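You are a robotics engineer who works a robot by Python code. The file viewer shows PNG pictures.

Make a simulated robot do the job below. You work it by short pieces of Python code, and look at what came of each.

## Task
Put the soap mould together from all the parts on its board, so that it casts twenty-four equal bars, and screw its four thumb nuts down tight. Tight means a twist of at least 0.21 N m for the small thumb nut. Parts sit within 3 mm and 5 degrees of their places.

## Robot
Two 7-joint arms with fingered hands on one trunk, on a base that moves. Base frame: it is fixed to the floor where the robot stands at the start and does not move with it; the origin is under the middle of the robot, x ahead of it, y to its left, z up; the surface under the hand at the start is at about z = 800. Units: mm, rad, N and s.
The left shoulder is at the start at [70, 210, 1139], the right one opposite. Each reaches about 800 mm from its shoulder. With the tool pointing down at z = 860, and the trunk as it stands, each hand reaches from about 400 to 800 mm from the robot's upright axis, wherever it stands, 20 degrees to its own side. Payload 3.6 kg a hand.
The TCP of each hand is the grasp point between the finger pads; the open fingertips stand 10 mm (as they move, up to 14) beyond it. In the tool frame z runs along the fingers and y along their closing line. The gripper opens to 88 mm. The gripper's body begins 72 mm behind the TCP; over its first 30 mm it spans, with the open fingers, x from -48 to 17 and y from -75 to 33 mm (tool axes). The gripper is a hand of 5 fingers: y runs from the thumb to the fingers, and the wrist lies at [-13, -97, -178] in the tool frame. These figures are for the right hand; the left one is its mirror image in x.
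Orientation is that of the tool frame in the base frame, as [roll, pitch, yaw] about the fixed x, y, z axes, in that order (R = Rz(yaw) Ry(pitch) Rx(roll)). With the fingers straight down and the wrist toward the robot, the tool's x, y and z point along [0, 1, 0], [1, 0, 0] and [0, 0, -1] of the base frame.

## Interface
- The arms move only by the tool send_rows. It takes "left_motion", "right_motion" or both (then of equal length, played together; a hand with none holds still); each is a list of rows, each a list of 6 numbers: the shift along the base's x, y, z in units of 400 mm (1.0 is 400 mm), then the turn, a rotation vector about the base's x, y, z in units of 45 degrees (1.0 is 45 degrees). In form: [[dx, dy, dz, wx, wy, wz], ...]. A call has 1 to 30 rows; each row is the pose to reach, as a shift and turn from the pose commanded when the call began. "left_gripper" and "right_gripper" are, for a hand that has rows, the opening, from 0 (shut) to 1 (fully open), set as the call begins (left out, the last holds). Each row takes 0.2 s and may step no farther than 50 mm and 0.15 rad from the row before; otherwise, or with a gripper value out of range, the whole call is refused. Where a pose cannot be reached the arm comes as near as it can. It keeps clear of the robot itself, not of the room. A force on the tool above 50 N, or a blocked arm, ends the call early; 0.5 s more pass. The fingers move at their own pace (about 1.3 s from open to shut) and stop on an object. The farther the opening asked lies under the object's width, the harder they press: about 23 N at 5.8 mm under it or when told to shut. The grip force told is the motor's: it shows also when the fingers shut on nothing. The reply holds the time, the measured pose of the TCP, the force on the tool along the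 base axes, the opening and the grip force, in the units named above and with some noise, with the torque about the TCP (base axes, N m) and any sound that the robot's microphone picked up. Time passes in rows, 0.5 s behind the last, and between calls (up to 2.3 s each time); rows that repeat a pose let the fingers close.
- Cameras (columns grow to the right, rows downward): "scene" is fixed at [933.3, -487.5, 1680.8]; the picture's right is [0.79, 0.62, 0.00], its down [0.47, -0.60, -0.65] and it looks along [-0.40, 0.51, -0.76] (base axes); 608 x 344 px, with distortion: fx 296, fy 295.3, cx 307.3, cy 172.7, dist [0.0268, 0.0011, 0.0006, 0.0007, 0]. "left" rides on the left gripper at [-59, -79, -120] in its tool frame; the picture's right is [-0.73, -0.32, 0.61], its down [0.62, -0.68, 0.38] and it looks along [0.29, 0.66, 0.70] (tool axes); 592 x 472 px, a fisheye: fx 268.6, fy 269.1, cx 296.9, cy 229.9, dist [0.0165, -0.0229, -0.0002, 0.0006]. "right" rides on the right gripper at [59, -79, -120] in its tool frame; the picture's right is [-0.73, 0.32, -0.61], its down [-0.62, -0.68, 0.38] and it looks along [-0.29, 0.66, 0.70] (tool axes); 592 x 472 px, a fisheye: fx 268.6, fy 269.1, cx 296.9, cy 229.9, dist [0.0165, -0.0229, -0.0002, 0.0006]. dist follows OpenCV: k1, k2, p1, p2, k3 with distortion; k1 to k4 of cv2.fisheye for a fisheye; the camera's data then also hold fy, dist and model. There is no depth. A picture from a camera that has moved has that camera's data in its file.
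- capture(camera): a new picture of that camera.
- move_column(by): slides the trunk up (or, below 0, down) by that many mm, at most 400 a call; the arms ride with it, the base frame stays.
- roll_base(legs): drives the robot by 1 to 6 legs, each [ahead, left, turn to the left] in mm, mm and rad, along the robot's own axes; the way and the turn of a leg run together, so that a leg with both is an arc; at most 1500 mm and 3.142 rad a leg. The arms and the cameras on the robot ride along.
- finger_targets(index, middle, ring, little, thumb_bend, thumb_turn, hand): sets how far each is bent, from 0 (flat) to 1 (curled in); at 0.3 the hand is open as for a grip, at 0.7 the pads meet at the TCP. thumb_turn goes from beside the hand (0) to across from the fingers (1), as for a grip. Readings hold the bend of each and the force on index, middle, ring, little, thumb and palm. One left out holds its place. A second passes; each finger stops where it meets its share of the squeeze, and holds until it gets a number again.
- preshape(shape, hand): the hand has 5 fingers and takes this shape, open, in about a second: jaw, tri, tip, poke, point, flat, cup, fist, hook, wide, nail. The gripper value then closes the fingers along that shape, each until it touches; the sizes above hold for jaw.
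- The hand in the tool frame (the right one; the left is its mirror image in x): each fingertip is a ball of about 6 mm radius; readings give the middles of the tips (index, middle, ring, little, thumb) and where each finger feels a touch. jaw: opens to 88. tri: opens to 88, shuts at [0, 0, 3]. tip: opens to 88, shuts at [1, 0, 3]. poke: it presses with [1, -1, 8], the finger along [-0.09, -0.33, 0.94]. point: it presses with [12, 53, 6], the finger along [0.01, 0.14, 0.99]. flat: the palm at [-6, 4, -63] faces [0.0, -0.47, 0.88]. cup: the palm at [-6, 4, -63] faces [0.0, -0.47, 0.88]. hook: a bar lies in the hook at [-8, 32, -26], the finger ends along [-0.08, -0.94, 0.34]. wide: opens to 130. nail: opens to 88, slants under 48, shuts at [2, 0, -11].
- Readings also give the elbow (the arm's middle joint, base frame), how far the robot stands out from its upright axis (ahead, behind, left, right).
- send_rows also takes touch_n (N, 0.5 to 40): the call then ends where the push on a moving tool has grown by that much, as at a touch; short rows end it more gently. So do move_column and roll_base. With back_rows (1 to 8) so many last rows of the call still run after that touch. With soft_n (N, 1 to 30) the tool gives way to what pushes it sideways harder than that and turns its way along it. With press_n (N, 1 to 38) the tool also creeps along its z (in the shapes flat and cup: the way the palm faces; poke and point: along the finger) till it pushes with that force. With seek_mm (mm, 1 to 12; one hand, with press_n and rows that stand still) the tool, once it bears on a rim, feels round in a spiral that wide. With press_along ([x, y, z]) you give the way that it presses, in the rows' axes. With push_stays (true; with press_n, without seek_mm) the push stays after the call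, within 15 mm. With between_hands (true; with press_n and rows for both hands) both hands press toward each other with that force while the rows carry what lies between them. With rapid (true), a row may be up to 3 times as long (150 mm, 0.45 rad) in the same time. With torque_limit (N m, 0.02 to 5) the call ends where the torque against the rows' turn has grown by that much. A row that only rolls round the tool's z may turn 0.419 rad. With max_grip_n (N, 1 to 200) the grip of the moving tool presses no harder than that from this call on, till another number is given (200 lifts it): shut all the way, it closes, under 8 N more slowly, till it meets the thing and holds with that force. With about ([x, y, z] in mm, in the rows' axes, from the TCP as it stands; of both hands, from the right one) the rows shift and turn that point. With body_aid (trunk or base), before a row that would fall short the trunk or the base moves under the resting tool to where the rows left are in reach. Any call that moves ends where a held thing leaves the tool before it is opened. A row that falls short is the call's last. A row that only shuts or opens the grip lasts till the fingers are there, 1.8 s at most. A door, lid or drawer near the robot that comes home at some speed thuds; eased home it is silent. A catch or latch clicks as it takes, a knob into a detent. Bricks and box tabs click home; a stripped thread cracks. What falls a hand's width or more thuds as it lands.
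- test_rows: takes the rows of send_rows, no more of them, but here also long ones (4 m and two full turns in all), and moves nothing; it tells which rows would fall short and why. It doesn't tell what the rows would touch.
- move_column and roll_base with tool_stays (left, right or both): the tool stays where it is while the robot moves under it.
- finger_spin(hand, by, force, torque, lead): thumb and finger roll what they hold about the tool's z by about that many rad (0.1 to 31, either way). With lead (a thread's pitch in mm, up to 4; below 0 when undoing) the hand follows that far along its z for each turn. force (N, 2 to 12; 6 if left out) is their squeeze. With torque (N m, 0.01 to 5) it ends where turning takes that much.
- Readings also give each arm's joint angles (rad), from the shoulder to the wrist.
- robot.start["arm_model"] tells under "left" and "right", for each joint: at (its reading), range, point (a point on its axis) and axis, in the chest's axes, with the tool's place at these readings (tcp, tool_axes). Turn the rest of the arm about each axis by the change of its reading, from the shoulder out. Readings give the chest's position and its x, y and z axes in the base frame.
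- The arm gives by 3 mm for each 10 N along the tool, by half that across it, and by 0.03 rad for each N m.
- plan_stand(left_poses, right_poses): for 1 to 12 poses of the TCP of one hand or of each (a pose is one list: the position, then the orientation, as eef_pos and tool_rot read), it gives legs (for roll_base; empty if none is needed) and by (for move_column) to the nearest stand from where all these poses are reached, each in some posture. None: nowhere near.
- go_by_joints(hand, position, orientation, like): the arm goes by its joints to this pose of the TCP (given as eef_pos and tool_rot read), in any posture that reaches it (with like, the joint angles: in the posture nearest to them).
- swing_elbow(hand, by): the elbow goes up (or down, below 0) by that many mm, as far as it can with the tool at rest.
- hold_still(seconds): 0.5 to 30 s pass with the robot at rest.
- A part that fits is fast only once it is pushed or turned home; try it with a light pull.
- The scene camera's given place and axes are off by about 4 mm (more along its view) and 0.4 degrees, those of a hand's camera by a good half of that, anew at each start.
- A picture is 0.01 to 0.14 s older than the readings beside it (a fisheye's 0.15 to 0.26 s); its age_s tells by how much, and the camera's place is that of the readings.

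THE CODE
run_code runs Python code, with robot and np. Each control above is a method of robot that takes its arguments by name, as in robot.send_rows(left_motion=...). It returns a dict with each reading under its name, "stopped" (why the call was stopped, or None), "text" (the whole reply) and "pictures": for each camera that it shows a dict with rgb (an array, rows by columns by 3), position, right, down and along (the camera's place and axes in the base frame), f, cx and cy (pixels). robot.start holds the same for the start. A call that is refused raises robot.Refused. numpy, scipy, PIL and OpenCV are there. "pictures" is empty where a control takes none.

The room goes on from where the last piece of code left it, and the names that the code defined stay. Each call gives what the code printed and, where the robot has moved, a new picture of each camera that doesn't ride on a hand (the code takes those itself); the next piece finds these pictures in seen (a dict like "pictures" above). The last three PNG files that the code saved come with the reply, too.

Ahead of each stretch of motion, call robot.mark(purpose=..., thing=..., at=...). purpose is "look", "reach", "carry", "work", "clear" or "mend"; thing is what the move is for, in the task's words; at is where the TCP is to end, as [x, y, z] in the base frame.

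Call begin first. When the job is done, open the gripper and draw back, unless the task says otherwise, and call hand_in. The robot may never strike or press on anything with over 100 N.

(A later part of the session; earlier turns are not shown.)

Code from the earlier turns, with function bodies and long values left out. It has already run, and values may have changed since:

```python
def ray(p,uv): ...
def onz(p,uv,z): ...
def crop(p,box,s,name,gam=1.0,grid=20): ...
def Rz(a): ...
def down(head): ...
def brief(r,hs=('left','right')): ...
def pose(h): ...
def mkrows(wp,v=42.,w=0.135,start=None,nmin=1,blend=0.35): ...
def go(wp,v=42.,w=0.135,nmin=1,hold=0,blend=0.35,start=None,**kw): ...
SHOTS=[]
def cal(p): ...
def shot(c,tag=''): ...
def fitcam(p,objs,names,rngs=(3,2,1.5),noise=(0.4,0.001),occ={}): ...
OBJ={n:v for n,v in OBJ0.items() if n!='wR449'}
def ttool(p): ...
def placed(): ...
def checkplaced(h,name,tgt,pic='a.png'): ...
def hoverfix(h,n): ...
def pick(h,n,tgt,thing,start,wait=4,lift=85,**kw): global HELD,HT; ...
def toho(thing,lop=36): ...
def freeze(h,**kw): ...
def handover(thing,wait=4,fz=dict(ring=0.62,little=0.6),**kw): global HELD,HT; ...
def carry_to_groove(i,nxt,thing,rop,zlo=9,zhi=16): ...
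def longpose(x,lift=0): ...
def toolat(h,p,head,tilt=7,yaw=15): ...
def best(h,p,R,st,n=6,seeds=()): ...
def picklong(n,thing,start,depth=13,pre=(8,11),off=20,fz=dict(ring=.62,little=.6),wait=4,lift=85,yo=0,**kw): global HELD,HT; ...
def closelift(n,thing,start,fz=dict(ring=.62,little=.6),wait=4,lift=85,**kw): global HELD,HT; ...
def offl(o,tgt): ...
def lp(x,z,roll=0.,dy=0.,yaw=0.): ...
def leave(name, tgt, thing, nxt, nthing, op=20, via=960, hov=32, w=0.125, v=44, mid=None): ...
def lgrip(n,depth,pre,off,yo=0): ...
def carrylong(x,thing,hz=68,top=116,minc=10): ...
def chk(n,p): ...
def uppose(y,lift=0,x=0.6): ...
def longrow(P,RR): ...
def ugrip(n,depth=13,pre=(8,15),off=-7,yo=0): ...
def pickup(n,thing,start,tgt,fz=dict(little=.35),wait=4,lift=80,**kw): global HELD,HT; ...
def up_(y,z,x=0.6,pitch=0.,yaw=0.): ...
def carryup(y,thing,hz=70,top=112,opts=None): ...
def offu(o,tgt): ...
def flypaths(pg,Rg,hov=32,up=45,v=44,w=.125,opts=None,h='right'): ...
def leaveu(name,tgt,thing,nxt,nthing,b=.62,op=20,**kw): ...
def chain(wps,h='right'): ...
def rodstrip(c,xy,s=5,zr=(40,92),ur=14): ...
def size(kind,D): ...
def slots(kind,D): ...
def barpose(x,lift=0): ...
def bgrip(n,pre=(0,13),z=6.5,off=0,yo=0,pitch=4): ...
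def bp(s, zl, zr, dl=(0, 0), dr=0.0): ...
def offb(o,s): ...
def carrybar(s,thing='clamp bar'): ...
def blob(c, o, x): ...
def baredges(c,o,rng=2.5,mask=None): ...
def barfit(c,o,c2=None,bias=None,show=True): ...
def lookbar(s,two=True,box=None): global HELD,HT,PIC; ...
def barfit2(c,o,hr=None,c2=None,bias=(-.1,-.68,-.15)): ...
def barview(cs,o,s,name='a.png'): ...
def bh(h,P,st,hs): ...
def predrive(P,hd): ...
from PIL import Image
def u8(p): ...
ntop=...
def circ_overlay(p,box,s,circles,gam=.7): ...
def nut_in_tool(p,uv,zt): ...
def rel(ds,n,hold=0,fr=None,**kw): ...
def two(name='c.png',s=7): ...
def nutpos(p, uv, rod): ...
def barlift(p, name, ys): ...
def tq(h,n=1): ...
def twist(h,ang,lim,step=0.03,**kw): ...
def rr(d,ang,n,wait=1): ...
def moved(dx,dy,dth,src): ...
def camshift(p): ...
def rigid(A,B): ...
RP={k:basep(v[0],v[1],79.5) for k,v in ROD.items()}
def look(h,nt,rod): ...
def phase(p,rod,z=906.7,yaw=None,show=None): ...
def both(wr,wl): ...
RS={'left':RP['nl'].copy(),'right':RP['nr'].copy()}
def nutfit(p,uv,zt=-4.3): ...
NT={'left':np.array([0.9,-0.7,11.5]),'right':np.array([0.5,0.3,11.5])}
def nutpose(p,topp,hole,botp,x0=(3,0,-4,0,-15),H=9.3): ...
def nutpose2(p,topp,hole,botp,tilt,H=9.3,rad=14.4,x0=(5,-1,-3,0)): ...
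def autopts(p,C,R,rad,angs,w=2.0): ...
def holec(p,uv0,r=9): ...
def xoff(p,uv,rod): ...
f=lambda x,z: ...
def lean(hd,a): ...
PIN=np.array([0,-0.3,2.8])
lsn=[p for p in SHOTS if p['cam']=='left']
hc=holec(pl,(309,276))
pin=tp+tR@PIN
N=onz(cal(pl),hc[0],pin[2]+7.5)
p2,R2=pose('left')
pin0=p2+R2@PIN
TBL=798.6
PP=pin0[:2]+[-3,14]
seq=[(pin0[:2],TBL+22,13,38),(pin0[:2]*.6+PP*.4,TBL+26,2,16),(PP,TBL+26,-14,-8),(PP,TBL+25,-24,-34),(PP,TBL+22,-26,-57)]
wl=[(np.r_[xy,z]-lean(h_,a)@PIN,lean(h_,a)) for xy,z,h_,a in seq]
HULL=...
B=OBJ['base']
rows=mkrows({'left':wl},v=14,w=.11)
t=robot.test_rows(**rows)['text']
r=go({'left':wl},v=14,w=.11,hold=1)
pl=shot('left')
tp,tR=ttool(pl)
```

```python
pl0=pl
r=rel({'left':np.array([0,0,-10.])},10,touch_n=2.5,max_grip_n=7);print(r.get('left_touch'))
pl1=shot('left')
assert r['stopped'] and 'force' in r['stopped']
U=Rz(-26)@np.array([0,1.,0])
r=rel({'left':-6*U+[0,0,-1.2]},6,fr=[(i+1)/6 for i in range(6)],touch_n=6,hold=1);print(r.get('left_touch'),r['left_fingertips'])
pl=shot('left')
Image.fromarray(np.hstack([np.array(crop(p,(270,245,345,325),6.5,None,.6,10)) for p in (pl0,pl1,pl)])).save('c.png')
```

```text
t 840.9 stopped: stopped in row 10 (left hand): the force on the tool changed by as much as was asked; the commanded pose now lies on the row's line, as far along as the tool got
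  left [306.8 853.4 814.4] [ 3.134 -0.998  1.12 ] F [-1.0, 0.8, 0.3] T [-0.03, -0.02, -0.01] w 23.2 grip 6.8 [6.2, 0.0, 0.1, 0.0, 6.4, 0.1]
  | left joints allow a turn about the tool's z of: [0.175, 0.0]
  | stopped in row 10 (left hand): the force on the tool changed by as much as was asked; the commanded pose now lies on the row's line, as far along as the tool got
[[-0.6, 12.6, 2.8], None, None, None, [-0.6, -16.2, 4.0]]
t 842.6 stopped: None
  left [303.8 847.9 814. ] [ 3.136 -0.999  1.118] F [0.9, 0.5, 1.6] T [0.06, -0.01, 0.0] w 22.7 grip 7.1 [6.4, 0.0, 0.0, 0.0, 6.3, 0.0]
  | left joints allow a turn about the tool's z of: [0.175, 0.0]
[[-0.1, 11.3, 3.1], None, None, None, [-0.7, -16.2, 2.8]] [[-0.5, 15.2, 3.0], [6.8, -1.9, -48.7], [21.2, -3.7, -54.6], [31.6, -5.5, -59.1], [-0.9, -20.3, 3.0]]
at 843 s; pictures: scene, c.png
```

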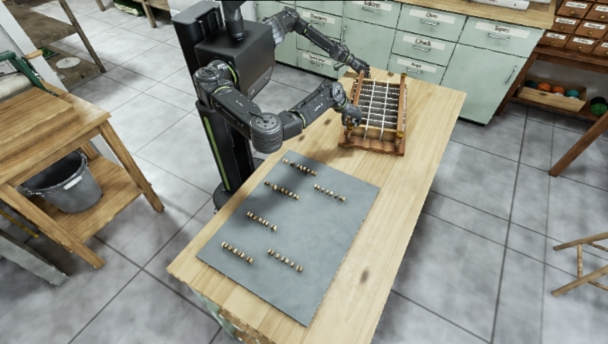

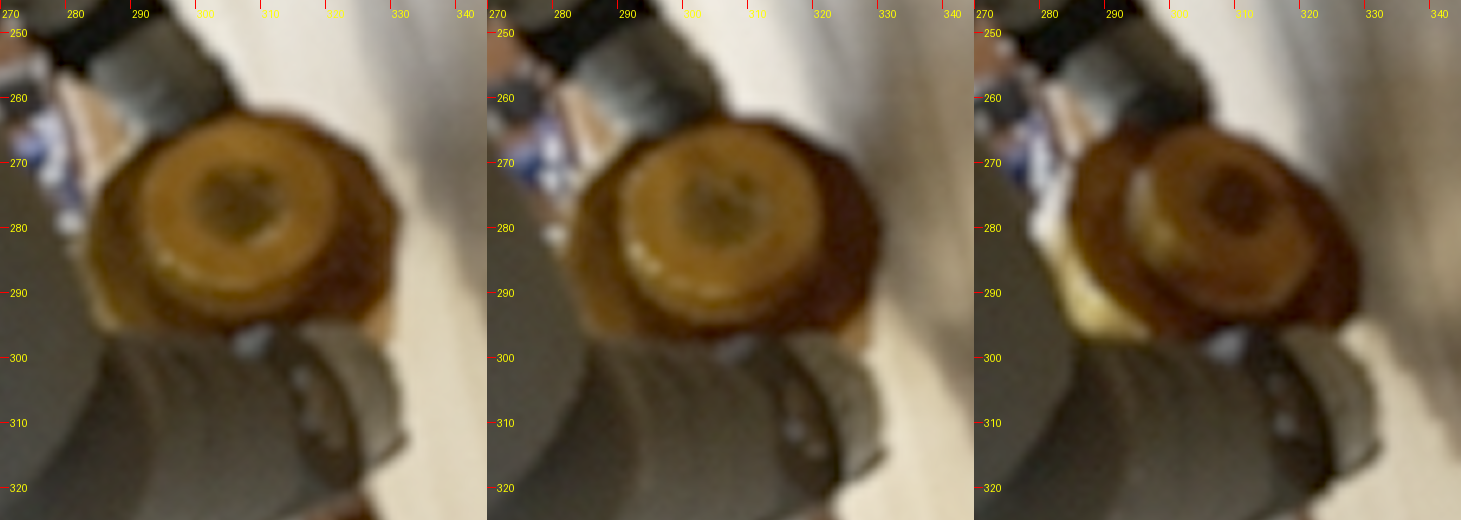

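```python
r=robot.send_rows(left_motion=[[0]*6]*4,left_gripper=50/88);brief(r,['left'])
pl=shot('left')
crop(pl,(270,235,370,335),9,'c.png',.5,10);ps=shot('scene');crop(ps,(335,35,400,95),12,'s.png',.8,10)
```

```text
t 844.5 stopped: None
  left [303.8 847.5 814. ] [ 3.134 -0.998  1.118] F [-0.4, 1.2, -1.3] T [0.0, -0.01, -0.01] w 51.2 grip 0.1 [0.0, 0.1, 0.0, 0.1, 0.2, 0.0]
  | left joints allow a turn about the tool's z of: [0.175, 0.0]
at 845 s; pictures: scene, c.png, s.png
```

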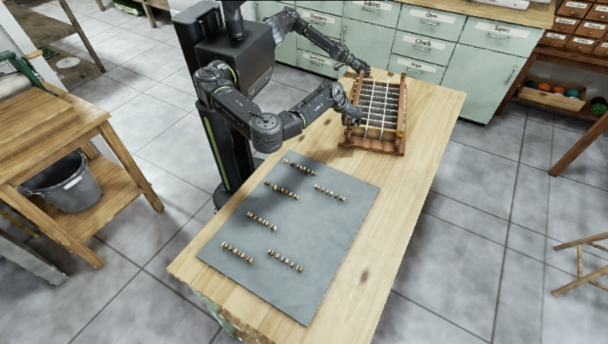

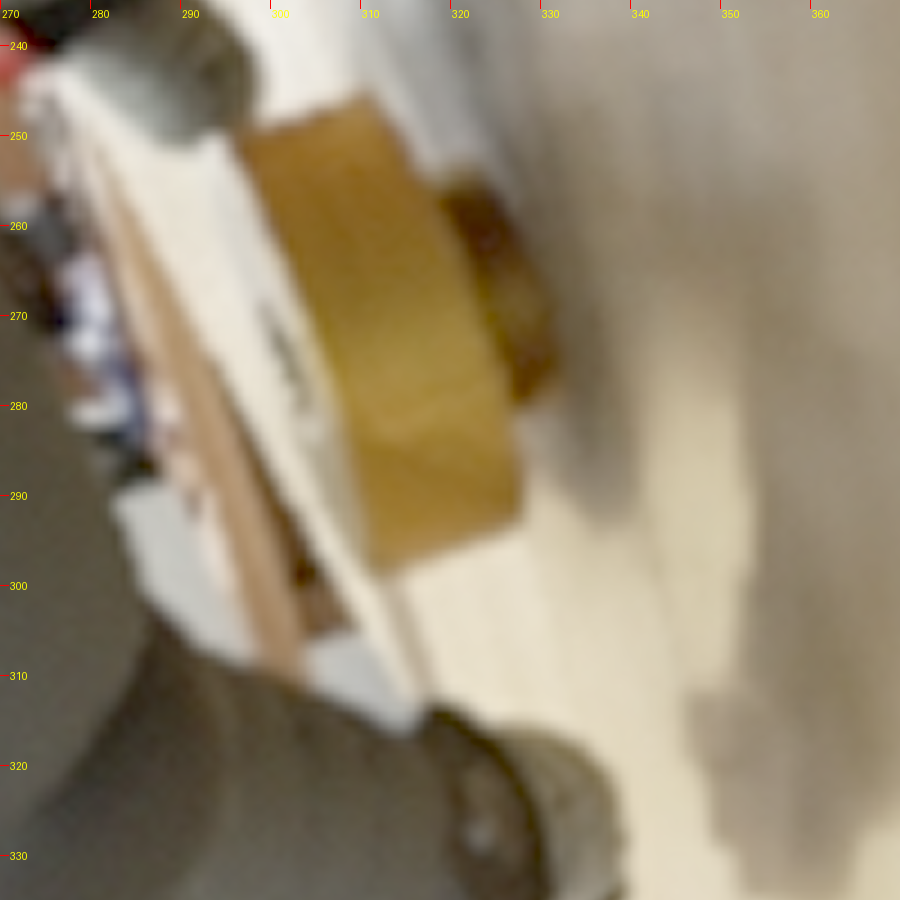

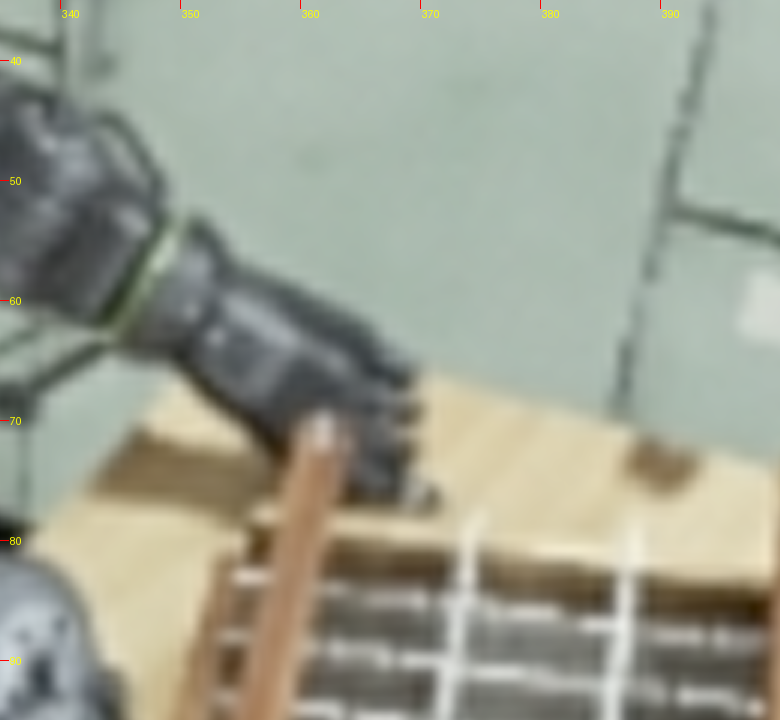

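```python
q=cal(pl);a_,b_=ray(q,(303.5,248.5)),ray(q,(320,295.5));ang=np.arccos(a_@b_);v=(a_+b_)/np.linalg.norm(a_+b_);C=q['position']+v*14.6/np.sin(ang/2);tp,tR=ttool(pl);print(C,tp+tR@PIN)
p2,R2=pose('left');C=C-(tp-p2);PN=C[:2];print(C)
pin0=p2+R2@PIN
seq=[(pin0[:2],TBL+34,-26,-54),((pin0[:2]+PN)/2,TBL+40,-14,-25),(PN,TBL+36,8,-4),(PN,TBL+27,15,0)]
wl=[(np.r_[xy,z]-lean(h_,a)@PIN,lean(h_,a)) for xy,z,h_,a in seq]
rows=mkrows({'left':wl},v=20,w=.13);t=robot.test_rows(**rows)['text'];print(len(rows['left_motion']),t[:100]);assert 'every row is in reach' in t
r=go({'left':wl},v=20,w=.13,hold=2,left_gripper=45/88)
pl=shot('left');tl=ttool(pl)[0];print(tl,r['left_fingertips'])
Image.fromarray(ntop(pl,tl[2]-(r['left_eef_pos'][2]-TBL-14.3),tl,25,16)).save('tops.png')
```

```text
[306.29 846.28 807.33] [305.86 850.84 811.09]
[305.   845.18 808.71]
12 every row is in reach
left fingertips at the last pose, as now bent (base frame): [[335.0, 853.0, 82
t 847.4 stopped: None
  left [306.2 845.4 826.5] [-3.135  0.     1.833] F [-0.4, -0.9, -0.8] T [-0.01, -0.02, 0.0] w 44.4 grip 0.0 [0.1, 0.0, 0.0, 0.0, 0.0, 0.0]
  | left joints allow a turn about the tool's z of: [1.222, -1.396]
[305.89 846.48 827.01] [[0.0, 28.6, 2.1], [6.6, -3.6, -39.7], [20.2, -6.0, -46.5], [31.2, -6.9, -52.3], [-0.7, -29.7, 2.6]]
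at 847 s; pictures: scene, tops.png
```

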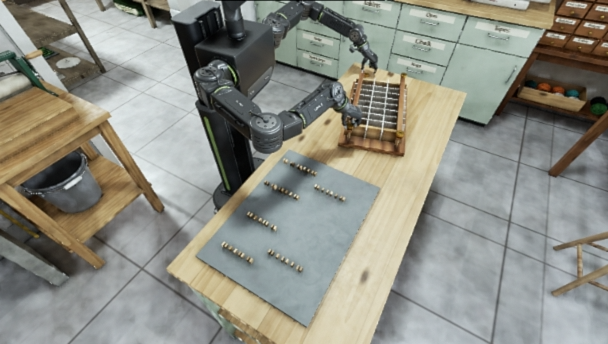

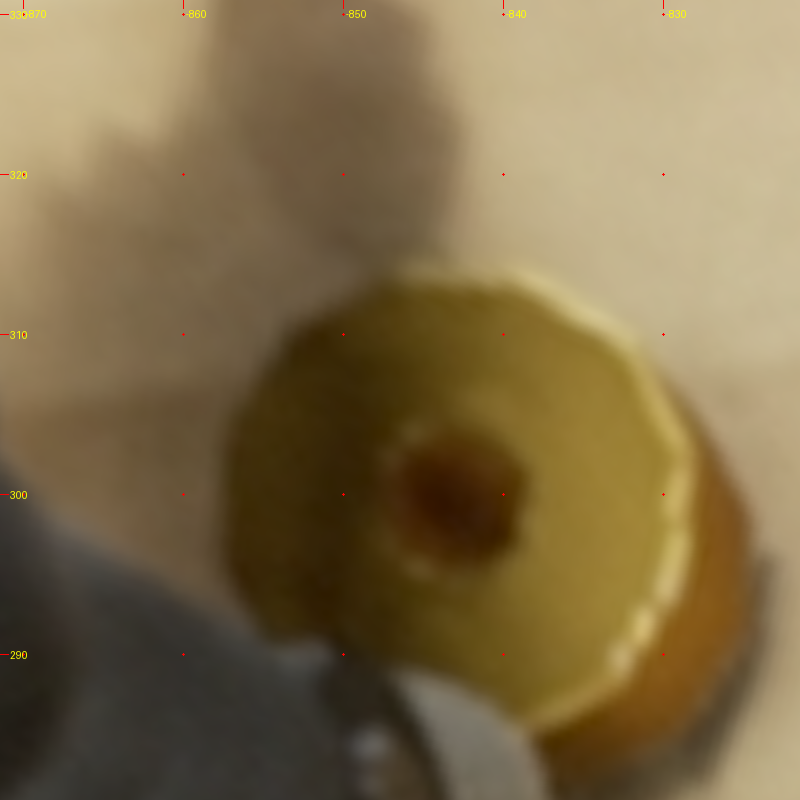

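```python
p2,R2=pose('left');d=np.array([299.6,842.8])-tl[:2]
r=rel({'left':np.r_[d,-(p2[2]-810.8),0,0,15]},5,fr=[.45,.9,1,1,1],hold=1)
pl=shot('left');tp,tR=ttool(pl);zt=r['left_eef_pos'][2]-(TBL+14.3)
hc=holec(pl,(301,279));print(hc,zt,[nut_in_tool(pl,hc[0],z) for z in (zt-1,zt,zt+1)],r['left_fingertips'])
n0=nut_in_tool(pl,hc[0],zt);Image.fromarray(circ_overlay(pl,(265,235,345,325),10,[(tp+tR@n0,tR,14.5,(255,0,0)),(tp+tR@n0,tR,4.2,(255,0,0))])).save('c.png')
```

```text
t 849.2 stopped: None
  left [301.8 842.3 812.4] [-3.136  0.001  2.09 ] F [1.0, -0.3, 0.1] T [0.03, -0.02, -0.02] w 44.4 grip 0.1 [0.0, 0.0, 0.1, 0.0, 0.0, 0.0]
  | left joints allow a turn about the tool's z of: [0.0, -1.047]
(array([302.33, 281.78]), np.float64(10.90772562532022), np.float32(82.24807)) -0.5 [array([ 1.34, -1.41, -1.5 ]), array([ 1.85, -0.75, -0.5 ]), array([ 2.35, -0.09,  0.5 ])] [[0.0, 28.6, 2.1], [6.6, -3.6, -39.7], [20.2, -6.0, -46.5], [31.2, -6.9, -52.3], [-0.7, -29.7, 2.6]]
at 849 s; pictures: scene, c.png
```

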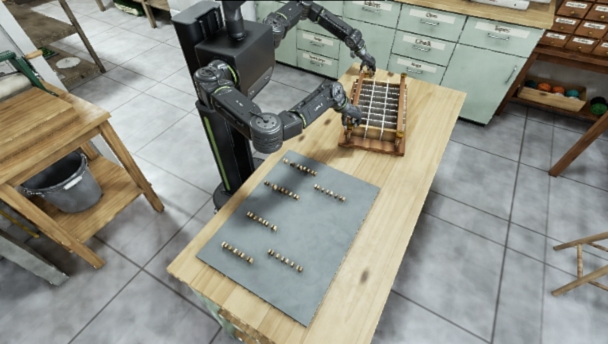

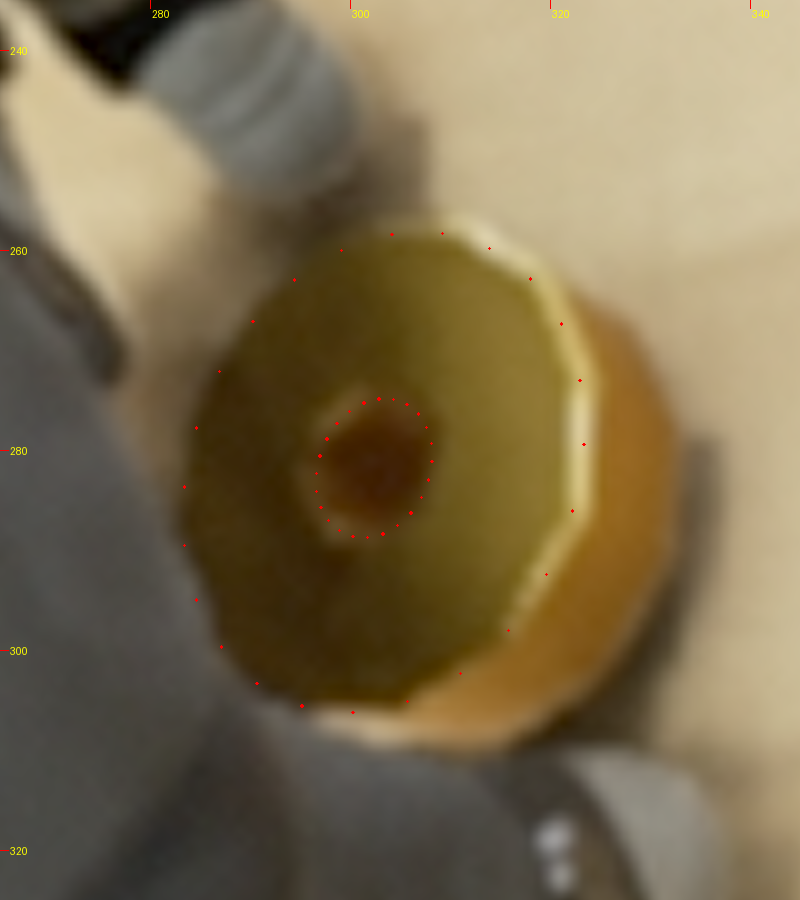

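```python
fitcam(pl,OBJ,placed(),noise=(1.5,.002));tp,tR=ttool(pl);print(tp,r['left_joint angles'],r['left_elbow'])
lsn=[p for p in SHOTS if p['cam']=='left'];fitcam(lsn[-2],OBJ,placed(),noise=(1.5,.002));print(ttool(lsn[-2])[0],lsn[-2]['tp'])
for z in (811.5,812.5,813.5): print(z,nut_in_tool(pl,(302.8,281.6),tp[2]-z),onz(cal(pl),(302.8,281.6),z))
for hd in (42,35):
    print(hd,chain([(np.r_[tp[:2],930],down(32)),(np.r_[RP['nl'][:2],938],down(hd)),(np.r_[RP['nl'][:2],903],down(hd)),(np.r_[RP['nl'][:2],903],down(10)),(np.r_[RP['nl'][:2],903],down(-25))],'left'))
```

```text
cam [ 0.73  0.53 -1.14 -0.05 -0.03  0.13] sd [0.3  0.19 0.18 0.06 0.09 0.08] n 170 mad 0.27
[300.08 841.36 811.81] [1.154, 1.676, -1.545, 1.707, 1.225, -0.588, 0.534] [-47.4, 722.1, 1102.8]
cam [ 3.05 -2.54  1.87 -0.05 -0.06  0.13] sd [0.28 0.19 0.18 0.05 0.08 0.08] n 285 mad 0.23
[308.54 844.06 824.92] [306.2 845.4 826.5]
811.5 [ 1.93 -0.32  0.31] [298.85 842.88 811.5 ]
812.5 [ 1.43 -0.97 -0.69] [298.54 842.13 812.5 ]
813.5 [ 0.92 -1.63 -1.69] [298.22 841.37 813.5 ]
42 every row is in reach
35 every row is in reach
at 849 s; pictures: scene
```

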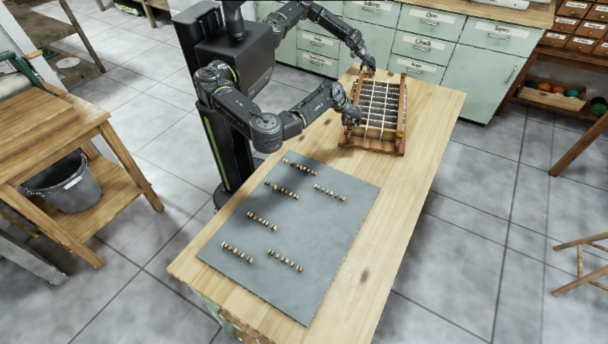

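```python
r=rel({'left':tR@np.array([1.5,0,2.0])},2,fr=[1,1],hold=1)
pl=shot('left');hc=holec(pl,(301,279));print(hc,[nut_in_tool(pl,hc[0]+[.4,-.2],z) for z in (-3.5,-2.7,-2)],r['left_finger forces'])
n0=nut_in_tool(pl,hc[0]+[.4,-.2],-2.7)
if abs(n0[0]+0.2)<0.8:
    r=robot.send_rows(left_motion=[[0]*6]*2,left_gripper=0,max_grip_n=11);brief(r,['left']);print(r.get('left_touch'),r['left_fingertips'])
    pl=shot('left');hc=holec(pl,(301,279));print(hc,[nut_in_tool(pl,hc[0]+[.4,-.2],z) for z in (-3.5,-2.7,-2)])
crop(pl,(265,235,345,325),10,'c.png',.7,10)
```

```text
t 850.3 stopped: None
  left [298.9 841.7 810.7] [-3.136  0.001  2.09 ] F [0.1, -0.2, -0.7] T [0.0, -0.03, -0.01] w 44.5 grip 0.1 [0.2, 0.1, 0.1, 0.0, 0.1, 0.0]
  | left joints allow a turn about the tool's z of: [0.0, -1.047]
(array([302.02, 277.41]), np.float64(10.790860334038545), np.float32(81.43678)) [array([-0.85, -0.26, -3.5 ]), array([-0.46,  0.28, -2.7 ]), array([-0.11,  0.76, -2.  ])] [0.2, 0.1, 0.1, 0.0, 0.1, 0.0]
t 852.3 stopped: None
  left [298.9 841.7 810.7] [-3.136  0.001  2.09 ] F [0.4, -0.3, -0.5] T [-0.03, 0.02, 0.0] w 23.8 grip 11.0 [10.8, 0.0, 0.0, 0.1, 10.2, 0.0]
  | left joints allow a turn about the tool's z of: [0.0, -1.047]
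[[-0.7, 14.3, 2.5], None, None, None, [-1.2, -15.9, 1.9]] [[-0.5, 15.6, 3.0], [6.6, -3.1, -46.7], [19.8, -6.1, -52.1], [30.1, -5.9, -56.6], [-0.4, -18.3, 1.8]]
(array([301.32, 276.6 ]), np.float64(11.67177407439628), np.float32(82.21109)) [array([-0.64,  0.48, -3.5 ]), array([-0.24,  1.03, -2.7 ]), array([ 0.1 ,  1.51, -2.  ])]
at 852 s; pictures: scene, c.png
```

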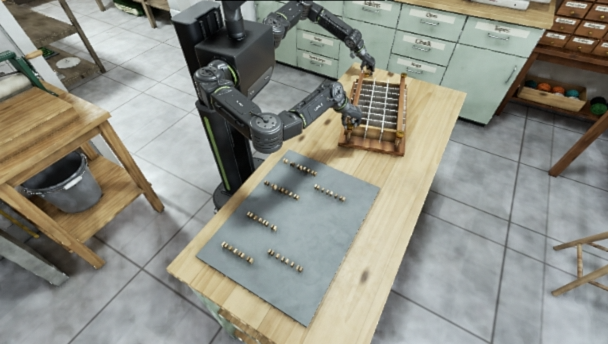

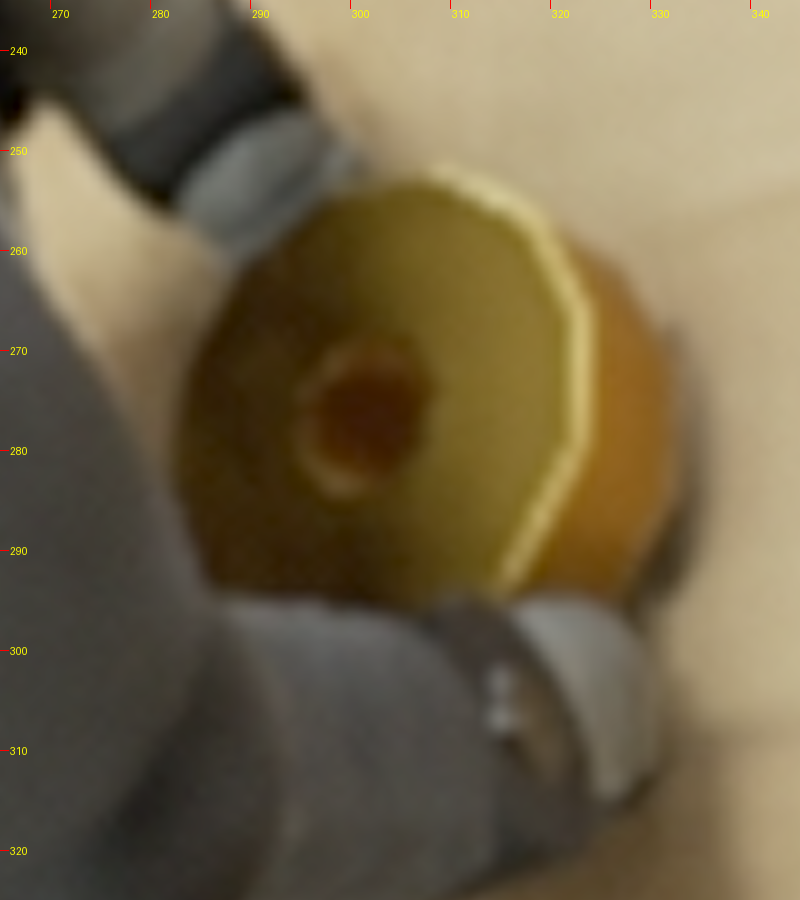

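```python
NT['left']=np.array([-0.9,-0.1,11.0]);p2,R2=pose('left');RF=down(38);tgt=RS['left']+[0,0,5]-RF@NT['left']+[0.5,0,1.5]
wp={'left':[(p2+[0,0,50],R2),(np.array([306,815,930.]),down(33)),(tgt+[0,0,22],RF),(tgt,RF)]}
rows=mkrows(wp,v=28,blend=.3);k='left_motion';rows[k]=[[0,0,4/400,0,0,0]]+rows[k]+[rows[k][-1]]*2
t=robot.test_rows(**rows)['text'];print(t[:100]);print(np.array(rows[k])[:,:3]*400+p2);assert 'every row is in reach' in t
robot.mark(purpose='carry',thing='thumb nut',at=[331,722.8,907.5])
r=robot.send_rows(**rows);brief(r,['left']);print(r.get('left_touch'))
pl0=pl;pl,dl=look('left',NT['left'],RS['left']);hc=holec(pl,(301,277));print(hc,xoff(pl,hc[0]+[.4,-.2],RS['left']),ttool(pl)[1].T@dl)
Image.fromarray(np.hstack([np.array(crop(p,(265,235,345,325),8,None,.6,10)) for p in (pl0,pl)])).save('c.png')
```

```text
every row is in reach
left fingertips at the last pose, as now bent (base frame): [[344.0, 735.0, 91
[[298.9  841.7  814.7 ]
 [298.9  841.7  820.07]
 [298.91 841.66 848.17]
 [300.42 836.   875.51]
 [303.09 825.94 901.61]
 [306.84 811.95 925.23]
 [313.72 786.59 933.89]
 [321.03 759.7  937.57]
 [328.34 732.81 941.26]
 [330.86 723.52 927.74]
 [330.86 723.52 920.53]
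 [330.86 723.52 920.53]
 [330.86 723.52 920.53]]
t 855.1 stopped: None
  left [329.7 723.2 920.7] [ 3.141 -0.002  2.236] F [0.7, 0.4, 0.2] T [-0.03, -0.02, 0.01] w 23.7 grip 10.7 [9.6, 0.1, 0.0, 0.0, 9.6, 0.0]
  | left joints allow a turn about the tool's z of: [1.745, -0.175]
[[-0.1, 12.6, 3.1], None, None, None, [-0.8, -14.7, 2.2]]
cam [ 2.46  1.03  0.12  0.18 -0.11  0.  ] sd [0.17 0.16 0.13 0.04 0.04 0.03] n 1130 mad 0.27
left tool [330.83 723.15 918.33] read [329.7 723.2 920.7] nut bottom [331.33 722.44 907.33] to rod [-0.49  0.31 -4.3 ] tilt [0.12 0.33]
(array([302.49, 275.6 ]), np.float64(10.671103903940969), np.float32(101.078354)) (np.float64(-1.8221673470682973), np.float64(921.6968748574243)) [ 0.53 -0.22  4.3 ]
at 855 s; pictures: scene, c.png
```

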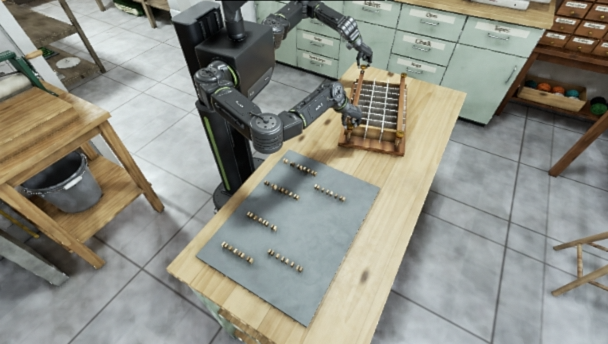

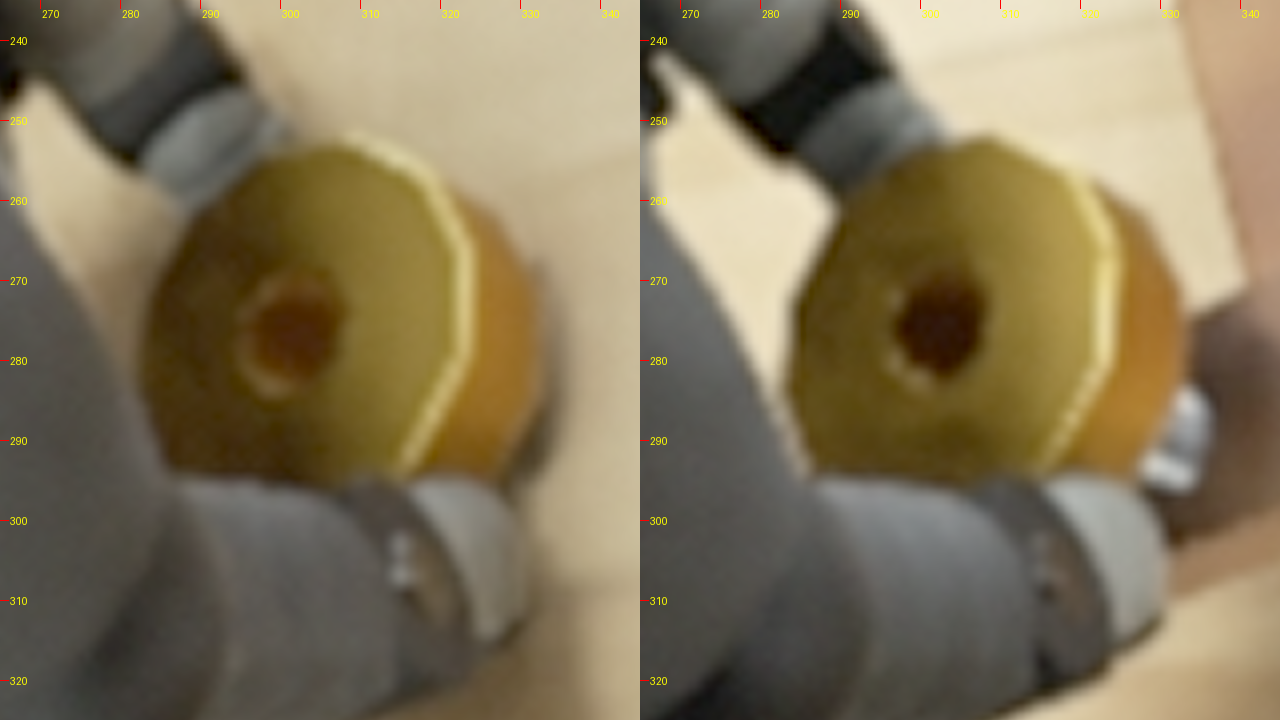

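```python
tR=ttool(pl)[1];r=rel({'left':tR@np.array([1.2,-0.1,2.5])},2,fr=[1,1],hold=1)
pl,dl=look('left',NT['left'],RS['left']);hc=holec(pl,(301,277));xo=xoff(pl,hc[0]+[0,0],RS['left']);print(hc,xo,ttool(pl)[1].T@dl,nutpos(pl,hc[0],RS['left']))
tp,tR=ttool(pl);N=tp+tR@nut_in_tool(pl,hc[0],-3.8)
Image.fromarray(circ_overlay(pl,(270,240,345,315),11,[(N,tR,14.6,(255,0,0)),(N+tR[:,2]*9.3,tR,14.6,(0,255,0)),(N+tR[:,2]*14.3,tR,4.3,(255,0,255)),(RS['left'],np.eye(3),2.8,(0,255,255)),(RS['left']-[0,0,12.4],np.eye(3),4,(0,0,255))])).save('c.png');print(N-RS['left'])
```

```text
t 856.1 stopped: None
  left [330.5 724.3 918.2] [ 3.141 -0.002  2.236] F [-0.4, -1.2, -0.7] T [-0.03, 0.0, 0.02] w 23.5 grip 10.9 [9.7, 0.0, 0.1, 0.0, 9.8, 0.0]
  | left joints allow a turn about the tool's z of: [1.745, -0.175]
cam [ 2.26  0.94 -0.45  0.17 -0.07  0.03] sd [0.17 0.15 0.13 0.04 0.04 0.03] n 1109 mad 0.27
left tool [330.11 724.59 915.84] read [330.5 724.3 918.2] nut bottom [330.6  723.88 904.84] to rod [ 0.23 -1.12 -1.81] tilt [0.11 0.31]
(array([302.45, 275.66]), np.float64(10.672876871580328), np.float32(98.86716)) (np.float64(-0.1816911298055397), np.float64(920.8386564035225)) [-1.04 -0.52  1.8 ] (np.float64(920.8386564035225), array([ 0.14, -0.04]))
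[ 0.43  0.94 16.61]
at 856 s; pictures: scene, c.png
```

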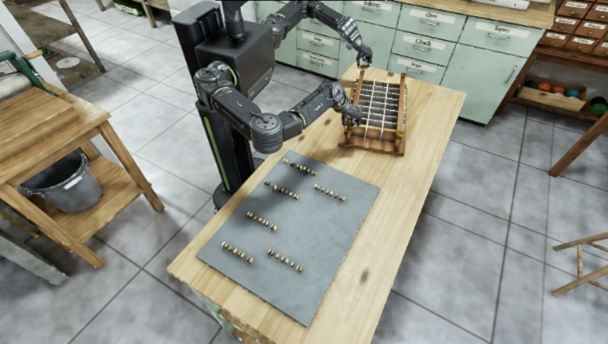

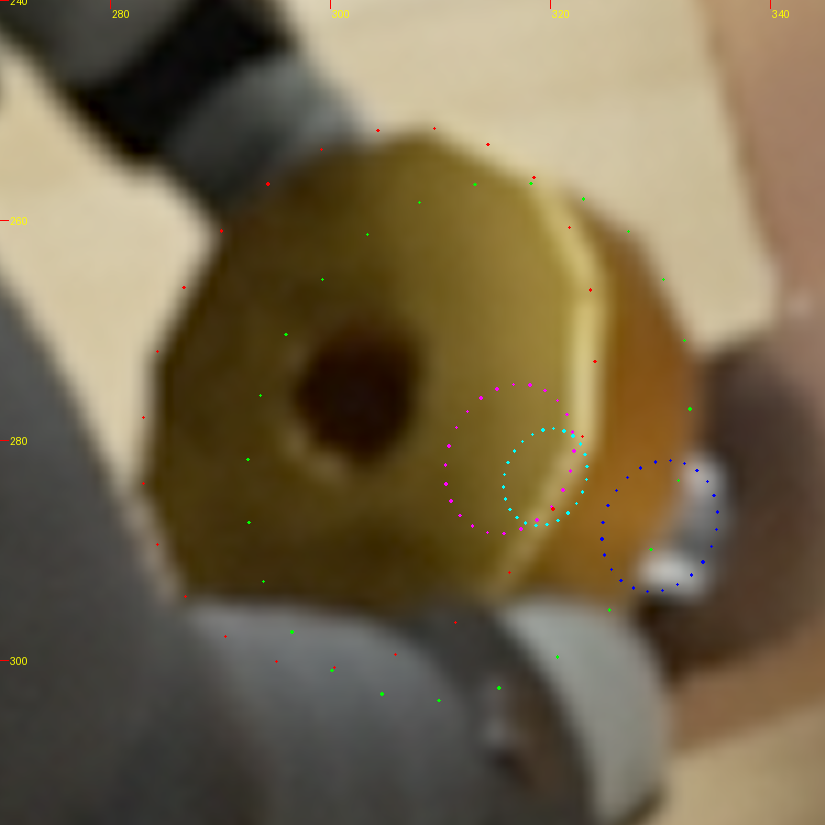

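```python
n=13
r=rel({'left':np.array([-0.1,-0.2,-10.5])},n,touch_n=2.5);print(r.get('left_touch'))
pl,dl=look('left',NT['left'],RS['left']);hc=holec(pl,(301,277));print(hc,nutpos(pl,hc[0],RS['left']))
crop(pl,(265,235,345,325),9,'c.png',.6,10)
```

```text
t 859.3 stopped: stopped in row 13 (left hand): the force on the tool changed by as much as was asked; the commanded pose now lies on the row's line, as far along as the tool got
  left [330.6 725.9 909.6] [ 3.141 -0.002  2.236] F [0.7, -1.4, -2.0] T [0.0, -0.02, -0.05] w 23.5 grip 10.5 [9.7, 0.0, 0.0, 0.0, 9.7, 0.1]
  | left joints allow a turn about the tool's z of: [1.745, -0.175]
  | stopped in row 13 (left hand): the force on the tool changed by as much as was asked; the commanded pose now lies on the row's line, as far along as the tool got
[[0.2, 13.4, 2.8], None, None, None, [-1.1, -14.9, 1.8]]
cam [ 2.76  0.94  1.43  0.2  -0.13  0.01] sd [0.16 0.14 0.12 0.04 0.04 0.03] n 1087 mad 0.28
left tool [329.99 724.3  906.35] read [330.6 725.9 909.6] nut bottom [330.48 723.59 895.35] to rod [ 0.35 -0.84  7.68] tilt [0.1  0.33]
(array([303.23, 275.73]), np.float64(10.42595170934684), np.float32(94.82451)) (np.float64(910.3331423461516), array([ 0.25, -0.07]))
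at 859 s; pictures: scene, c.png
```

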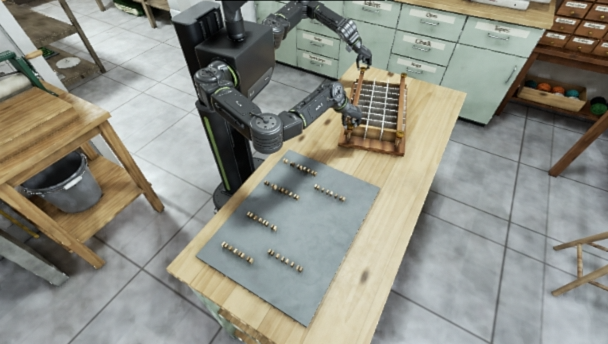

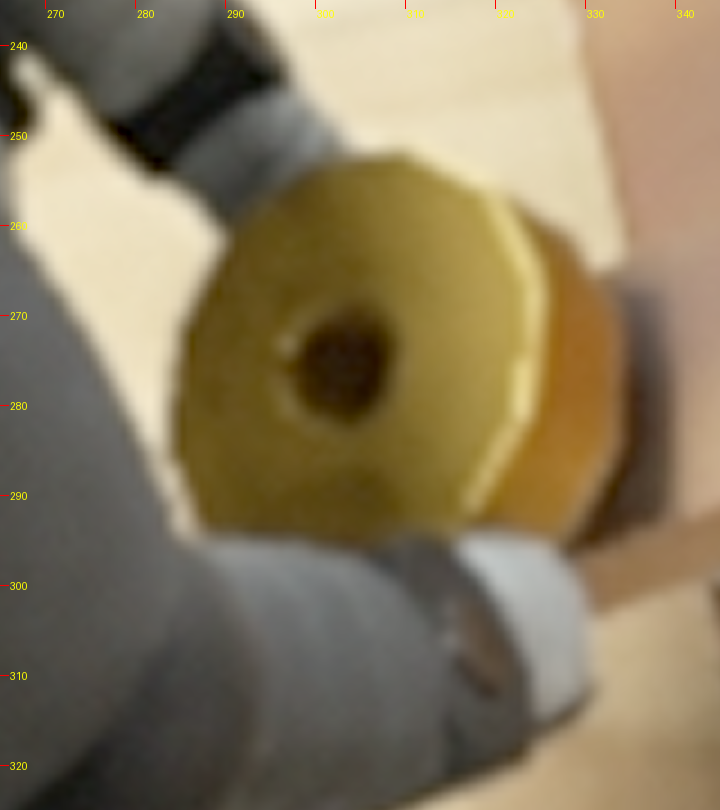

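```python
robot.mark(purpose='work',thing='thumb nut',at=[330.8,722.8,902.5])
tR=ttool(pl)[1];r=rel({'left':tR@np.array([-1.0,0,0])},1)
r=robot.finger_spin(hand='left',by=17,force=6,torque=0.1,lead=1.5);brief(r,['left']);print(r['left_fingertips'])
pl,dl=look('left',np.array([0,0,0.]),RS['left']);hc=holec(pl,(302,277));print(hc,nutpos(pl,hc[0],RS['left']),ttool(pl)[1].T@dl)
crop(pl,(265,235,345,325),9,'c.png',.6,10)
```

```text
t 859.6 stopped: None
  left [330.6 725.9 909.6] [ 3.141 -0.002  2.236] F [0.0, -1.0, -2.6] T [0.01, 0.02, -0.01] w 23.5 grip 11.3 [9.6, 0.0, 0.0, 0.0, 9.7, 0.0]
  | left joints allow a turn about the tool's z of: [1.745, -0.175]
t 917.0 stopped: None
  left [330.1 724.6 904.9] [ 3.141 -0.002  2.236] F [0.8, -0.7, -0.4] T [0.02, 0.0, -0.01] w 31.9 grip 0.0 [0.1, 0.0, 0.0, 0.1, 0.0, 0.1]
  | fingers rolled: 16.982
  | strokes: 29
[[0.5, 20.9, 2.4], [6.9, -2.1, -42.8], [20.7, -4.7, -50.1], [30.9, -5.7, -54.2], [-0.5, -23.8, 2.6]]
cam [ 2.03  0.95 -0.55  0.18 -0.05  0.04] sd [0.16 0.17 0.12 0.04 0.04 0.03] n 1020 mad 0.25
left tool [330.2  723.68 902.61] read [330.1 724.6 904.9] nut bottom [330.2  723.68 902.61] to rod [ 0.63 -0.93  0.42] tilt [0.08 0.3 ]
(array([303.42, 275.87]), np.float64(9.439342597163236), np.float32(81.03075)) (np.float64(905.76534708385), array([ 0.59, -0.17])) [-1.12 -0.07 -0.42]
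at 917 s; pictures: scene, c.png
```

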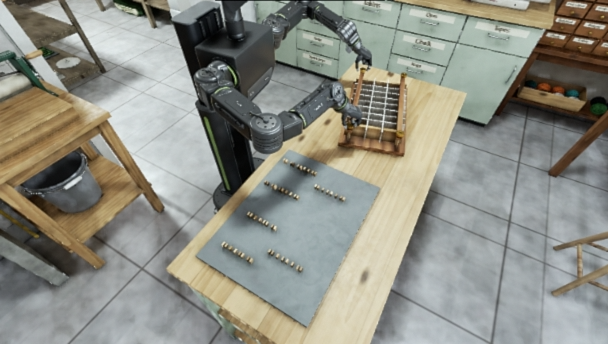

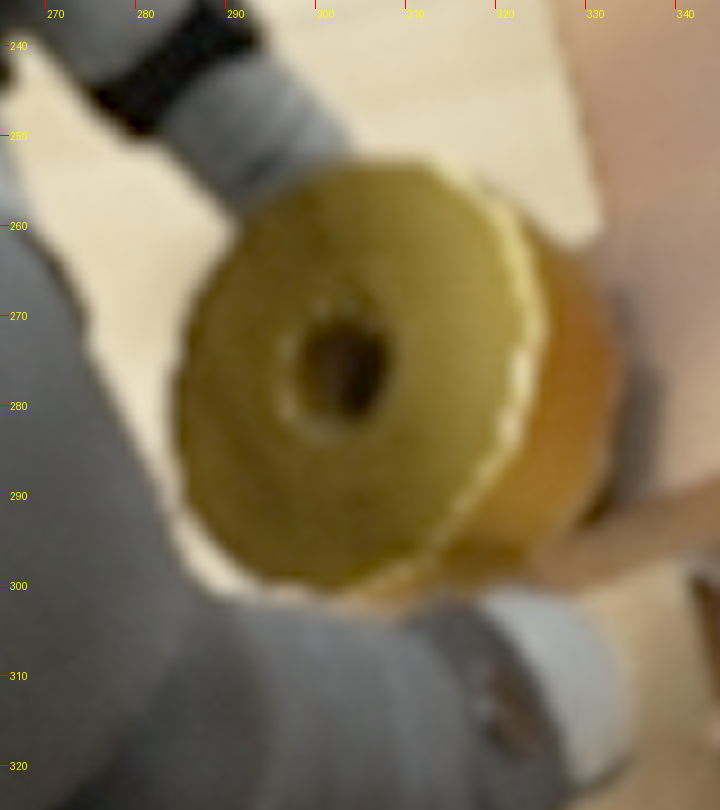

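```python
robot.mark(purpose='work',thing='thumb nut',at=[505.6,336.6,902.3])
r=robot.finger_spin(hand='right',by=11,force=7,torque=0.1,lead=1.5);brief(r,['right']);print(r['right_fingertips'])
robot.mark(purpose='work',thing='thumb nut',at=[330.8,722.8,901.5])
r=robot.finger_spin(hand='left',by=10,force=7,torque=0.1,lead=1.5);brief(r,['left']);print(r['left_fingertips'])
pl,dl=look('left',np.array([0,0,0.]),RS['left']);hc=holec(pl,(302,277));print(hc,nutpos(pl,hc[0],RS['left']),ttool(pl)[1].T@dl)
pr,dr=look('right',np.array([0,0,0.]),RS['right']);hc=holec(pr,(293,277));print(hc,nutpos(pr,hc[0],RS['right']),ttool(pr)[1].T@dr)
two()
```

```text
t 961.8 stopped: the twist at the wrist rose to the torque asked for
  right [507.3 337.  901.8] [-3.139 -0.003  1.948] F [0.6, -0.8, 0.0] T [0.01, 0.02, 0.0] w 33.1 grip 0.1 [0.0, 0.0, 0.0, 0.1, 0.0, 0.1]
  | fingers rolled: 8.744
  | strokes: 15
  | stopped: the twist at the wrist rose to the torque asked for
[[0.6, 22.2, 3.9], [-7.4, -3.0, -40.7], [-21.5, -5.8, -46.4], [-29.4, -6.2, -51.7], [-1.2, -23.5, 2.1]]
t 997.2 stopped: the twist at the wrist rose to the torque asked for
  left [331.1 724.1 904.7] [-3.13   0.002  1.709] F [0.7, -0.4, 0.1] T [0.01, -0.03, 0.02] w 30.9 grip 0.1 [0.1, 0.1, 0.0, 0.0, 0.0, 0.1]
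  | fingers rolled: 5.393
  | strokes: 10
  | stopped: the twist at the wrist rose to the torque asked for
[[-0.2, 22.6, 3.5], [6.9, -3.6, -40.0], [20.3, -6.0, -47.2], [30.1, -6.4, -52.8], [0.1, -22.0, 2.2]]
cam [ 1.39 -0.05  0.98 -0.02  0.01  0.18] sd [0.2  0.16 0.15 0.04 0.04 0.02] n 1238 mad 0.31
left tool [328.77 724.86 902.42] read [331.1 724.1 904.7] nut bottom [328.77 724.86 902.42] to rod [ 2.07 -2.1   0.61] tilt [-0.58  0.02]
(array([303.79, 272.2 ]), np.float64(9.712836540162623), np.float32(89.80153)) (np.float64(905.691834932659), array([ 0.39, -0.42])) [-2.36  1.76 -0.64]
cam [-0.82  1.41 -1.07 -0.13  0.17  0.15] sd [0.17 0.16 0.12 0.04 0.04 0.03] n 1016 mad 0.15
right tool [505.99 336.35 901.43] read [507.3 337.  901.8] nut bottom [505.99 336.35 901.43] to rod [-0.37  0.21  1.58] tilt [-0.22  0.03]
(array([294.23, 276.92]), np.float64(11.243325041588832), np.float32(124.25194)) (np.float64(907.085008718674), array([-0.07, -0.26])) [ 0.34 -0.27 -1.58]
at 997 s; pictures: scene, c.png
```

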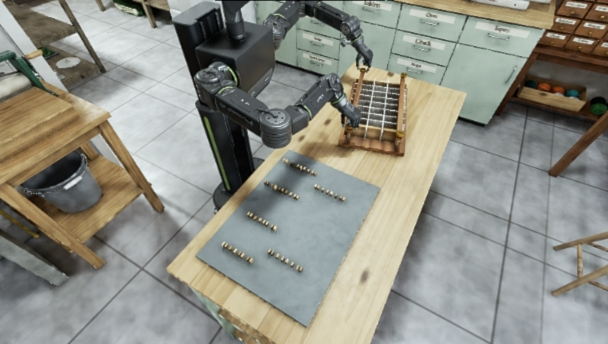

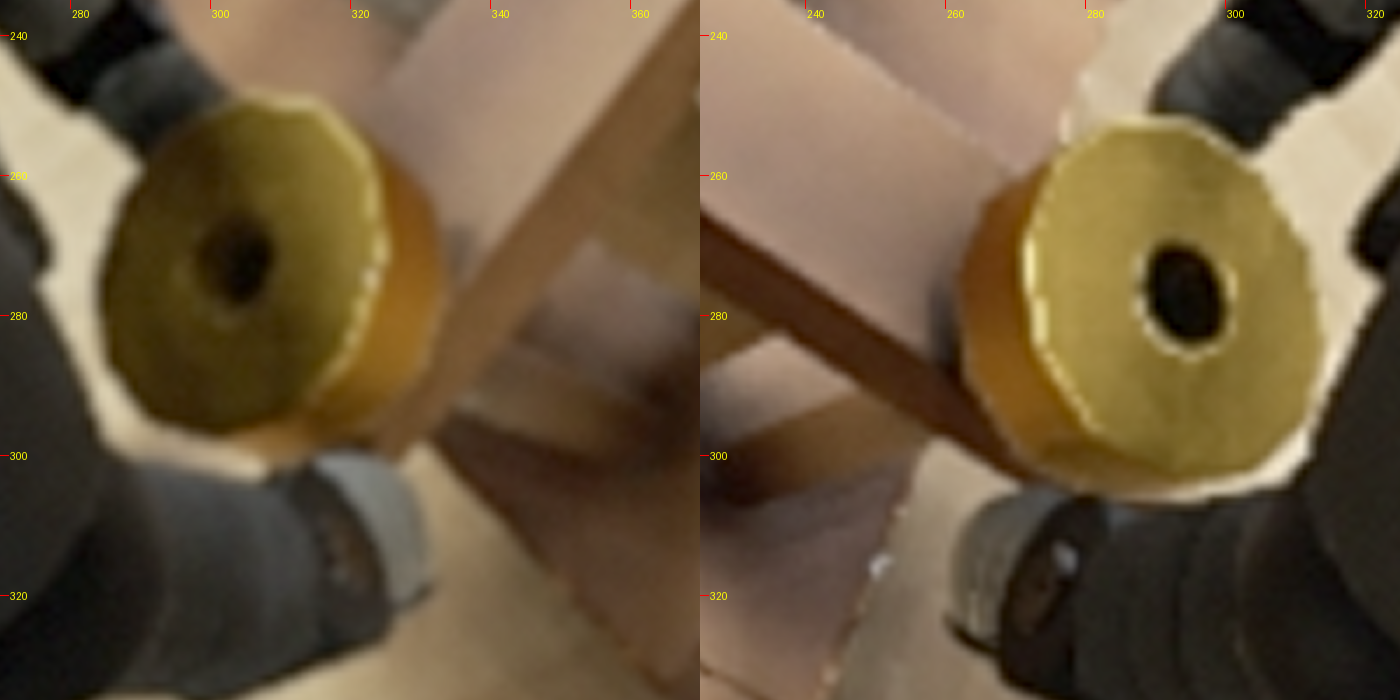

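```python
robot.mark(purpose='work',thing='thumb nut',at=[505.6,336.6,902])
rows={'left_motion':rr([2.0,-1.9,-0.3],0.5,6),'right_motion':[[0]*6]*7}
t=robot.test_rows(**rows)['text'];assert 'every row is in reach' in t,t[:200]
r=robot.send_rows(**rows,left_gripper=39/88,right_gripper=0,max_grip_n=24);brief(r);print(r.get('right_touch'))
pr0,dr=look('right',np.array([0,0,0.]),RS['right']);print(ttool(pr0)[1].T@dr,phase(pr0,RS['right']))
assert abs((ttool(pr0)[1].T@dr)[0])<1.0
r=twist('right',0.5,0.27,step=0.025,about=[float(dr[0]),float(dr[1]),0])
pr,dr=look('right',np.array([0,0,0.]),RS['right']);print(ttool(pr)[1].T@dr,phase(pr,RS['right']))
Image.fromarray(np.hstack([np.array(crop(p,(235,235,335,335),7,None,.7)) for p in (pr0,pr)])).save('c.png')
```

```text
t 999.8 stopped: None
  left [330.9 723.3 903.6] [-3.127  0.001  2.206] F [0.4, -0.5, 0.5] T [-0.01, -0.01, -0.01] w 38.3 grip 0.1 [0.0, 0.0, 0.1, 0.0, 0.1, 0.1]
  right [507.3 337.3 901.7] [-3.139 -0.001  1.953] F [0.6, 1.2, 0.4] T [0.04, -0.03, 0.13] w 20.3 grip 22.9 [22.2, 0.0, 0.0, 0.0, 21.8, 0.1]
  | left joints allow a turn about the tool's z of: [1.745, -0.175]
  | right joints allow a turn about the tool's z of: [1.396, -2.269]
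[[-0.1, 12.5, 2.8], None, None, None, [0.3, -15.0, 1.6]]
cam [-1.53  0.77 -0.55 -0.06  0.02  0.11] sd [0.17 0.15 0.11 0.04 0.04 0.03] n 1033 mad 0.14
right tool [505.91 336.62 901.39] read [507.3 337.3 901.7] nut bottom [505.91 336.62 901.39] to rod [-0.28 -0.05  1.62] tilt [-0.15  0.04]
[ 0.06 -0.29 -1.62] [-0.39 -0.41 14.72 18.57  5.73]
t 1003.5 stopped: stopped in row 11 (right hand): the torque grew by the amount asked; the commanded pose is now the measured one
  right [507.4 337.  901.7] [ 3.14  -0.004  1.71 ] F [0.8, 0.8, 0.6] T [0.02, -0.04, 0.32] w 20.3 grip 23.4 [25.8, 0.1, 0.1, 0.1, 26.2, 0.0]
  | right joints allow a turn about the tool's z of: [1.222, -2.443]
  | stopped in row 11 (right hand): the torque grew by the amount asked; the commanded pose is now the measured one
  tips [2.1, 16.2, 4.2] [-3.0, -19.5, 1.8] [[1.0, 13.9, 3.0], None, None, None, [-0.8, -16.9, 2.7]]
cam [-1.02 -0.22 -1.62 -0.33  0.09  0.39] sd [0.16 0.17 0.12 0.04 0.05 0.03] n 903 mad 0.21
right tool [506.29 336.74 901.36] read [507.4 337.  901.7] nut bottom [506.29 336.74 901.36] to rod [-0.67 -0.17  1.65] tilt [0.08 0.2 ]
[-0.08 -0.68 -1.65] [-0.05 -0.2  14.8  16.8   5.54]
at 1004 s; pictures: scene, c.png
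```

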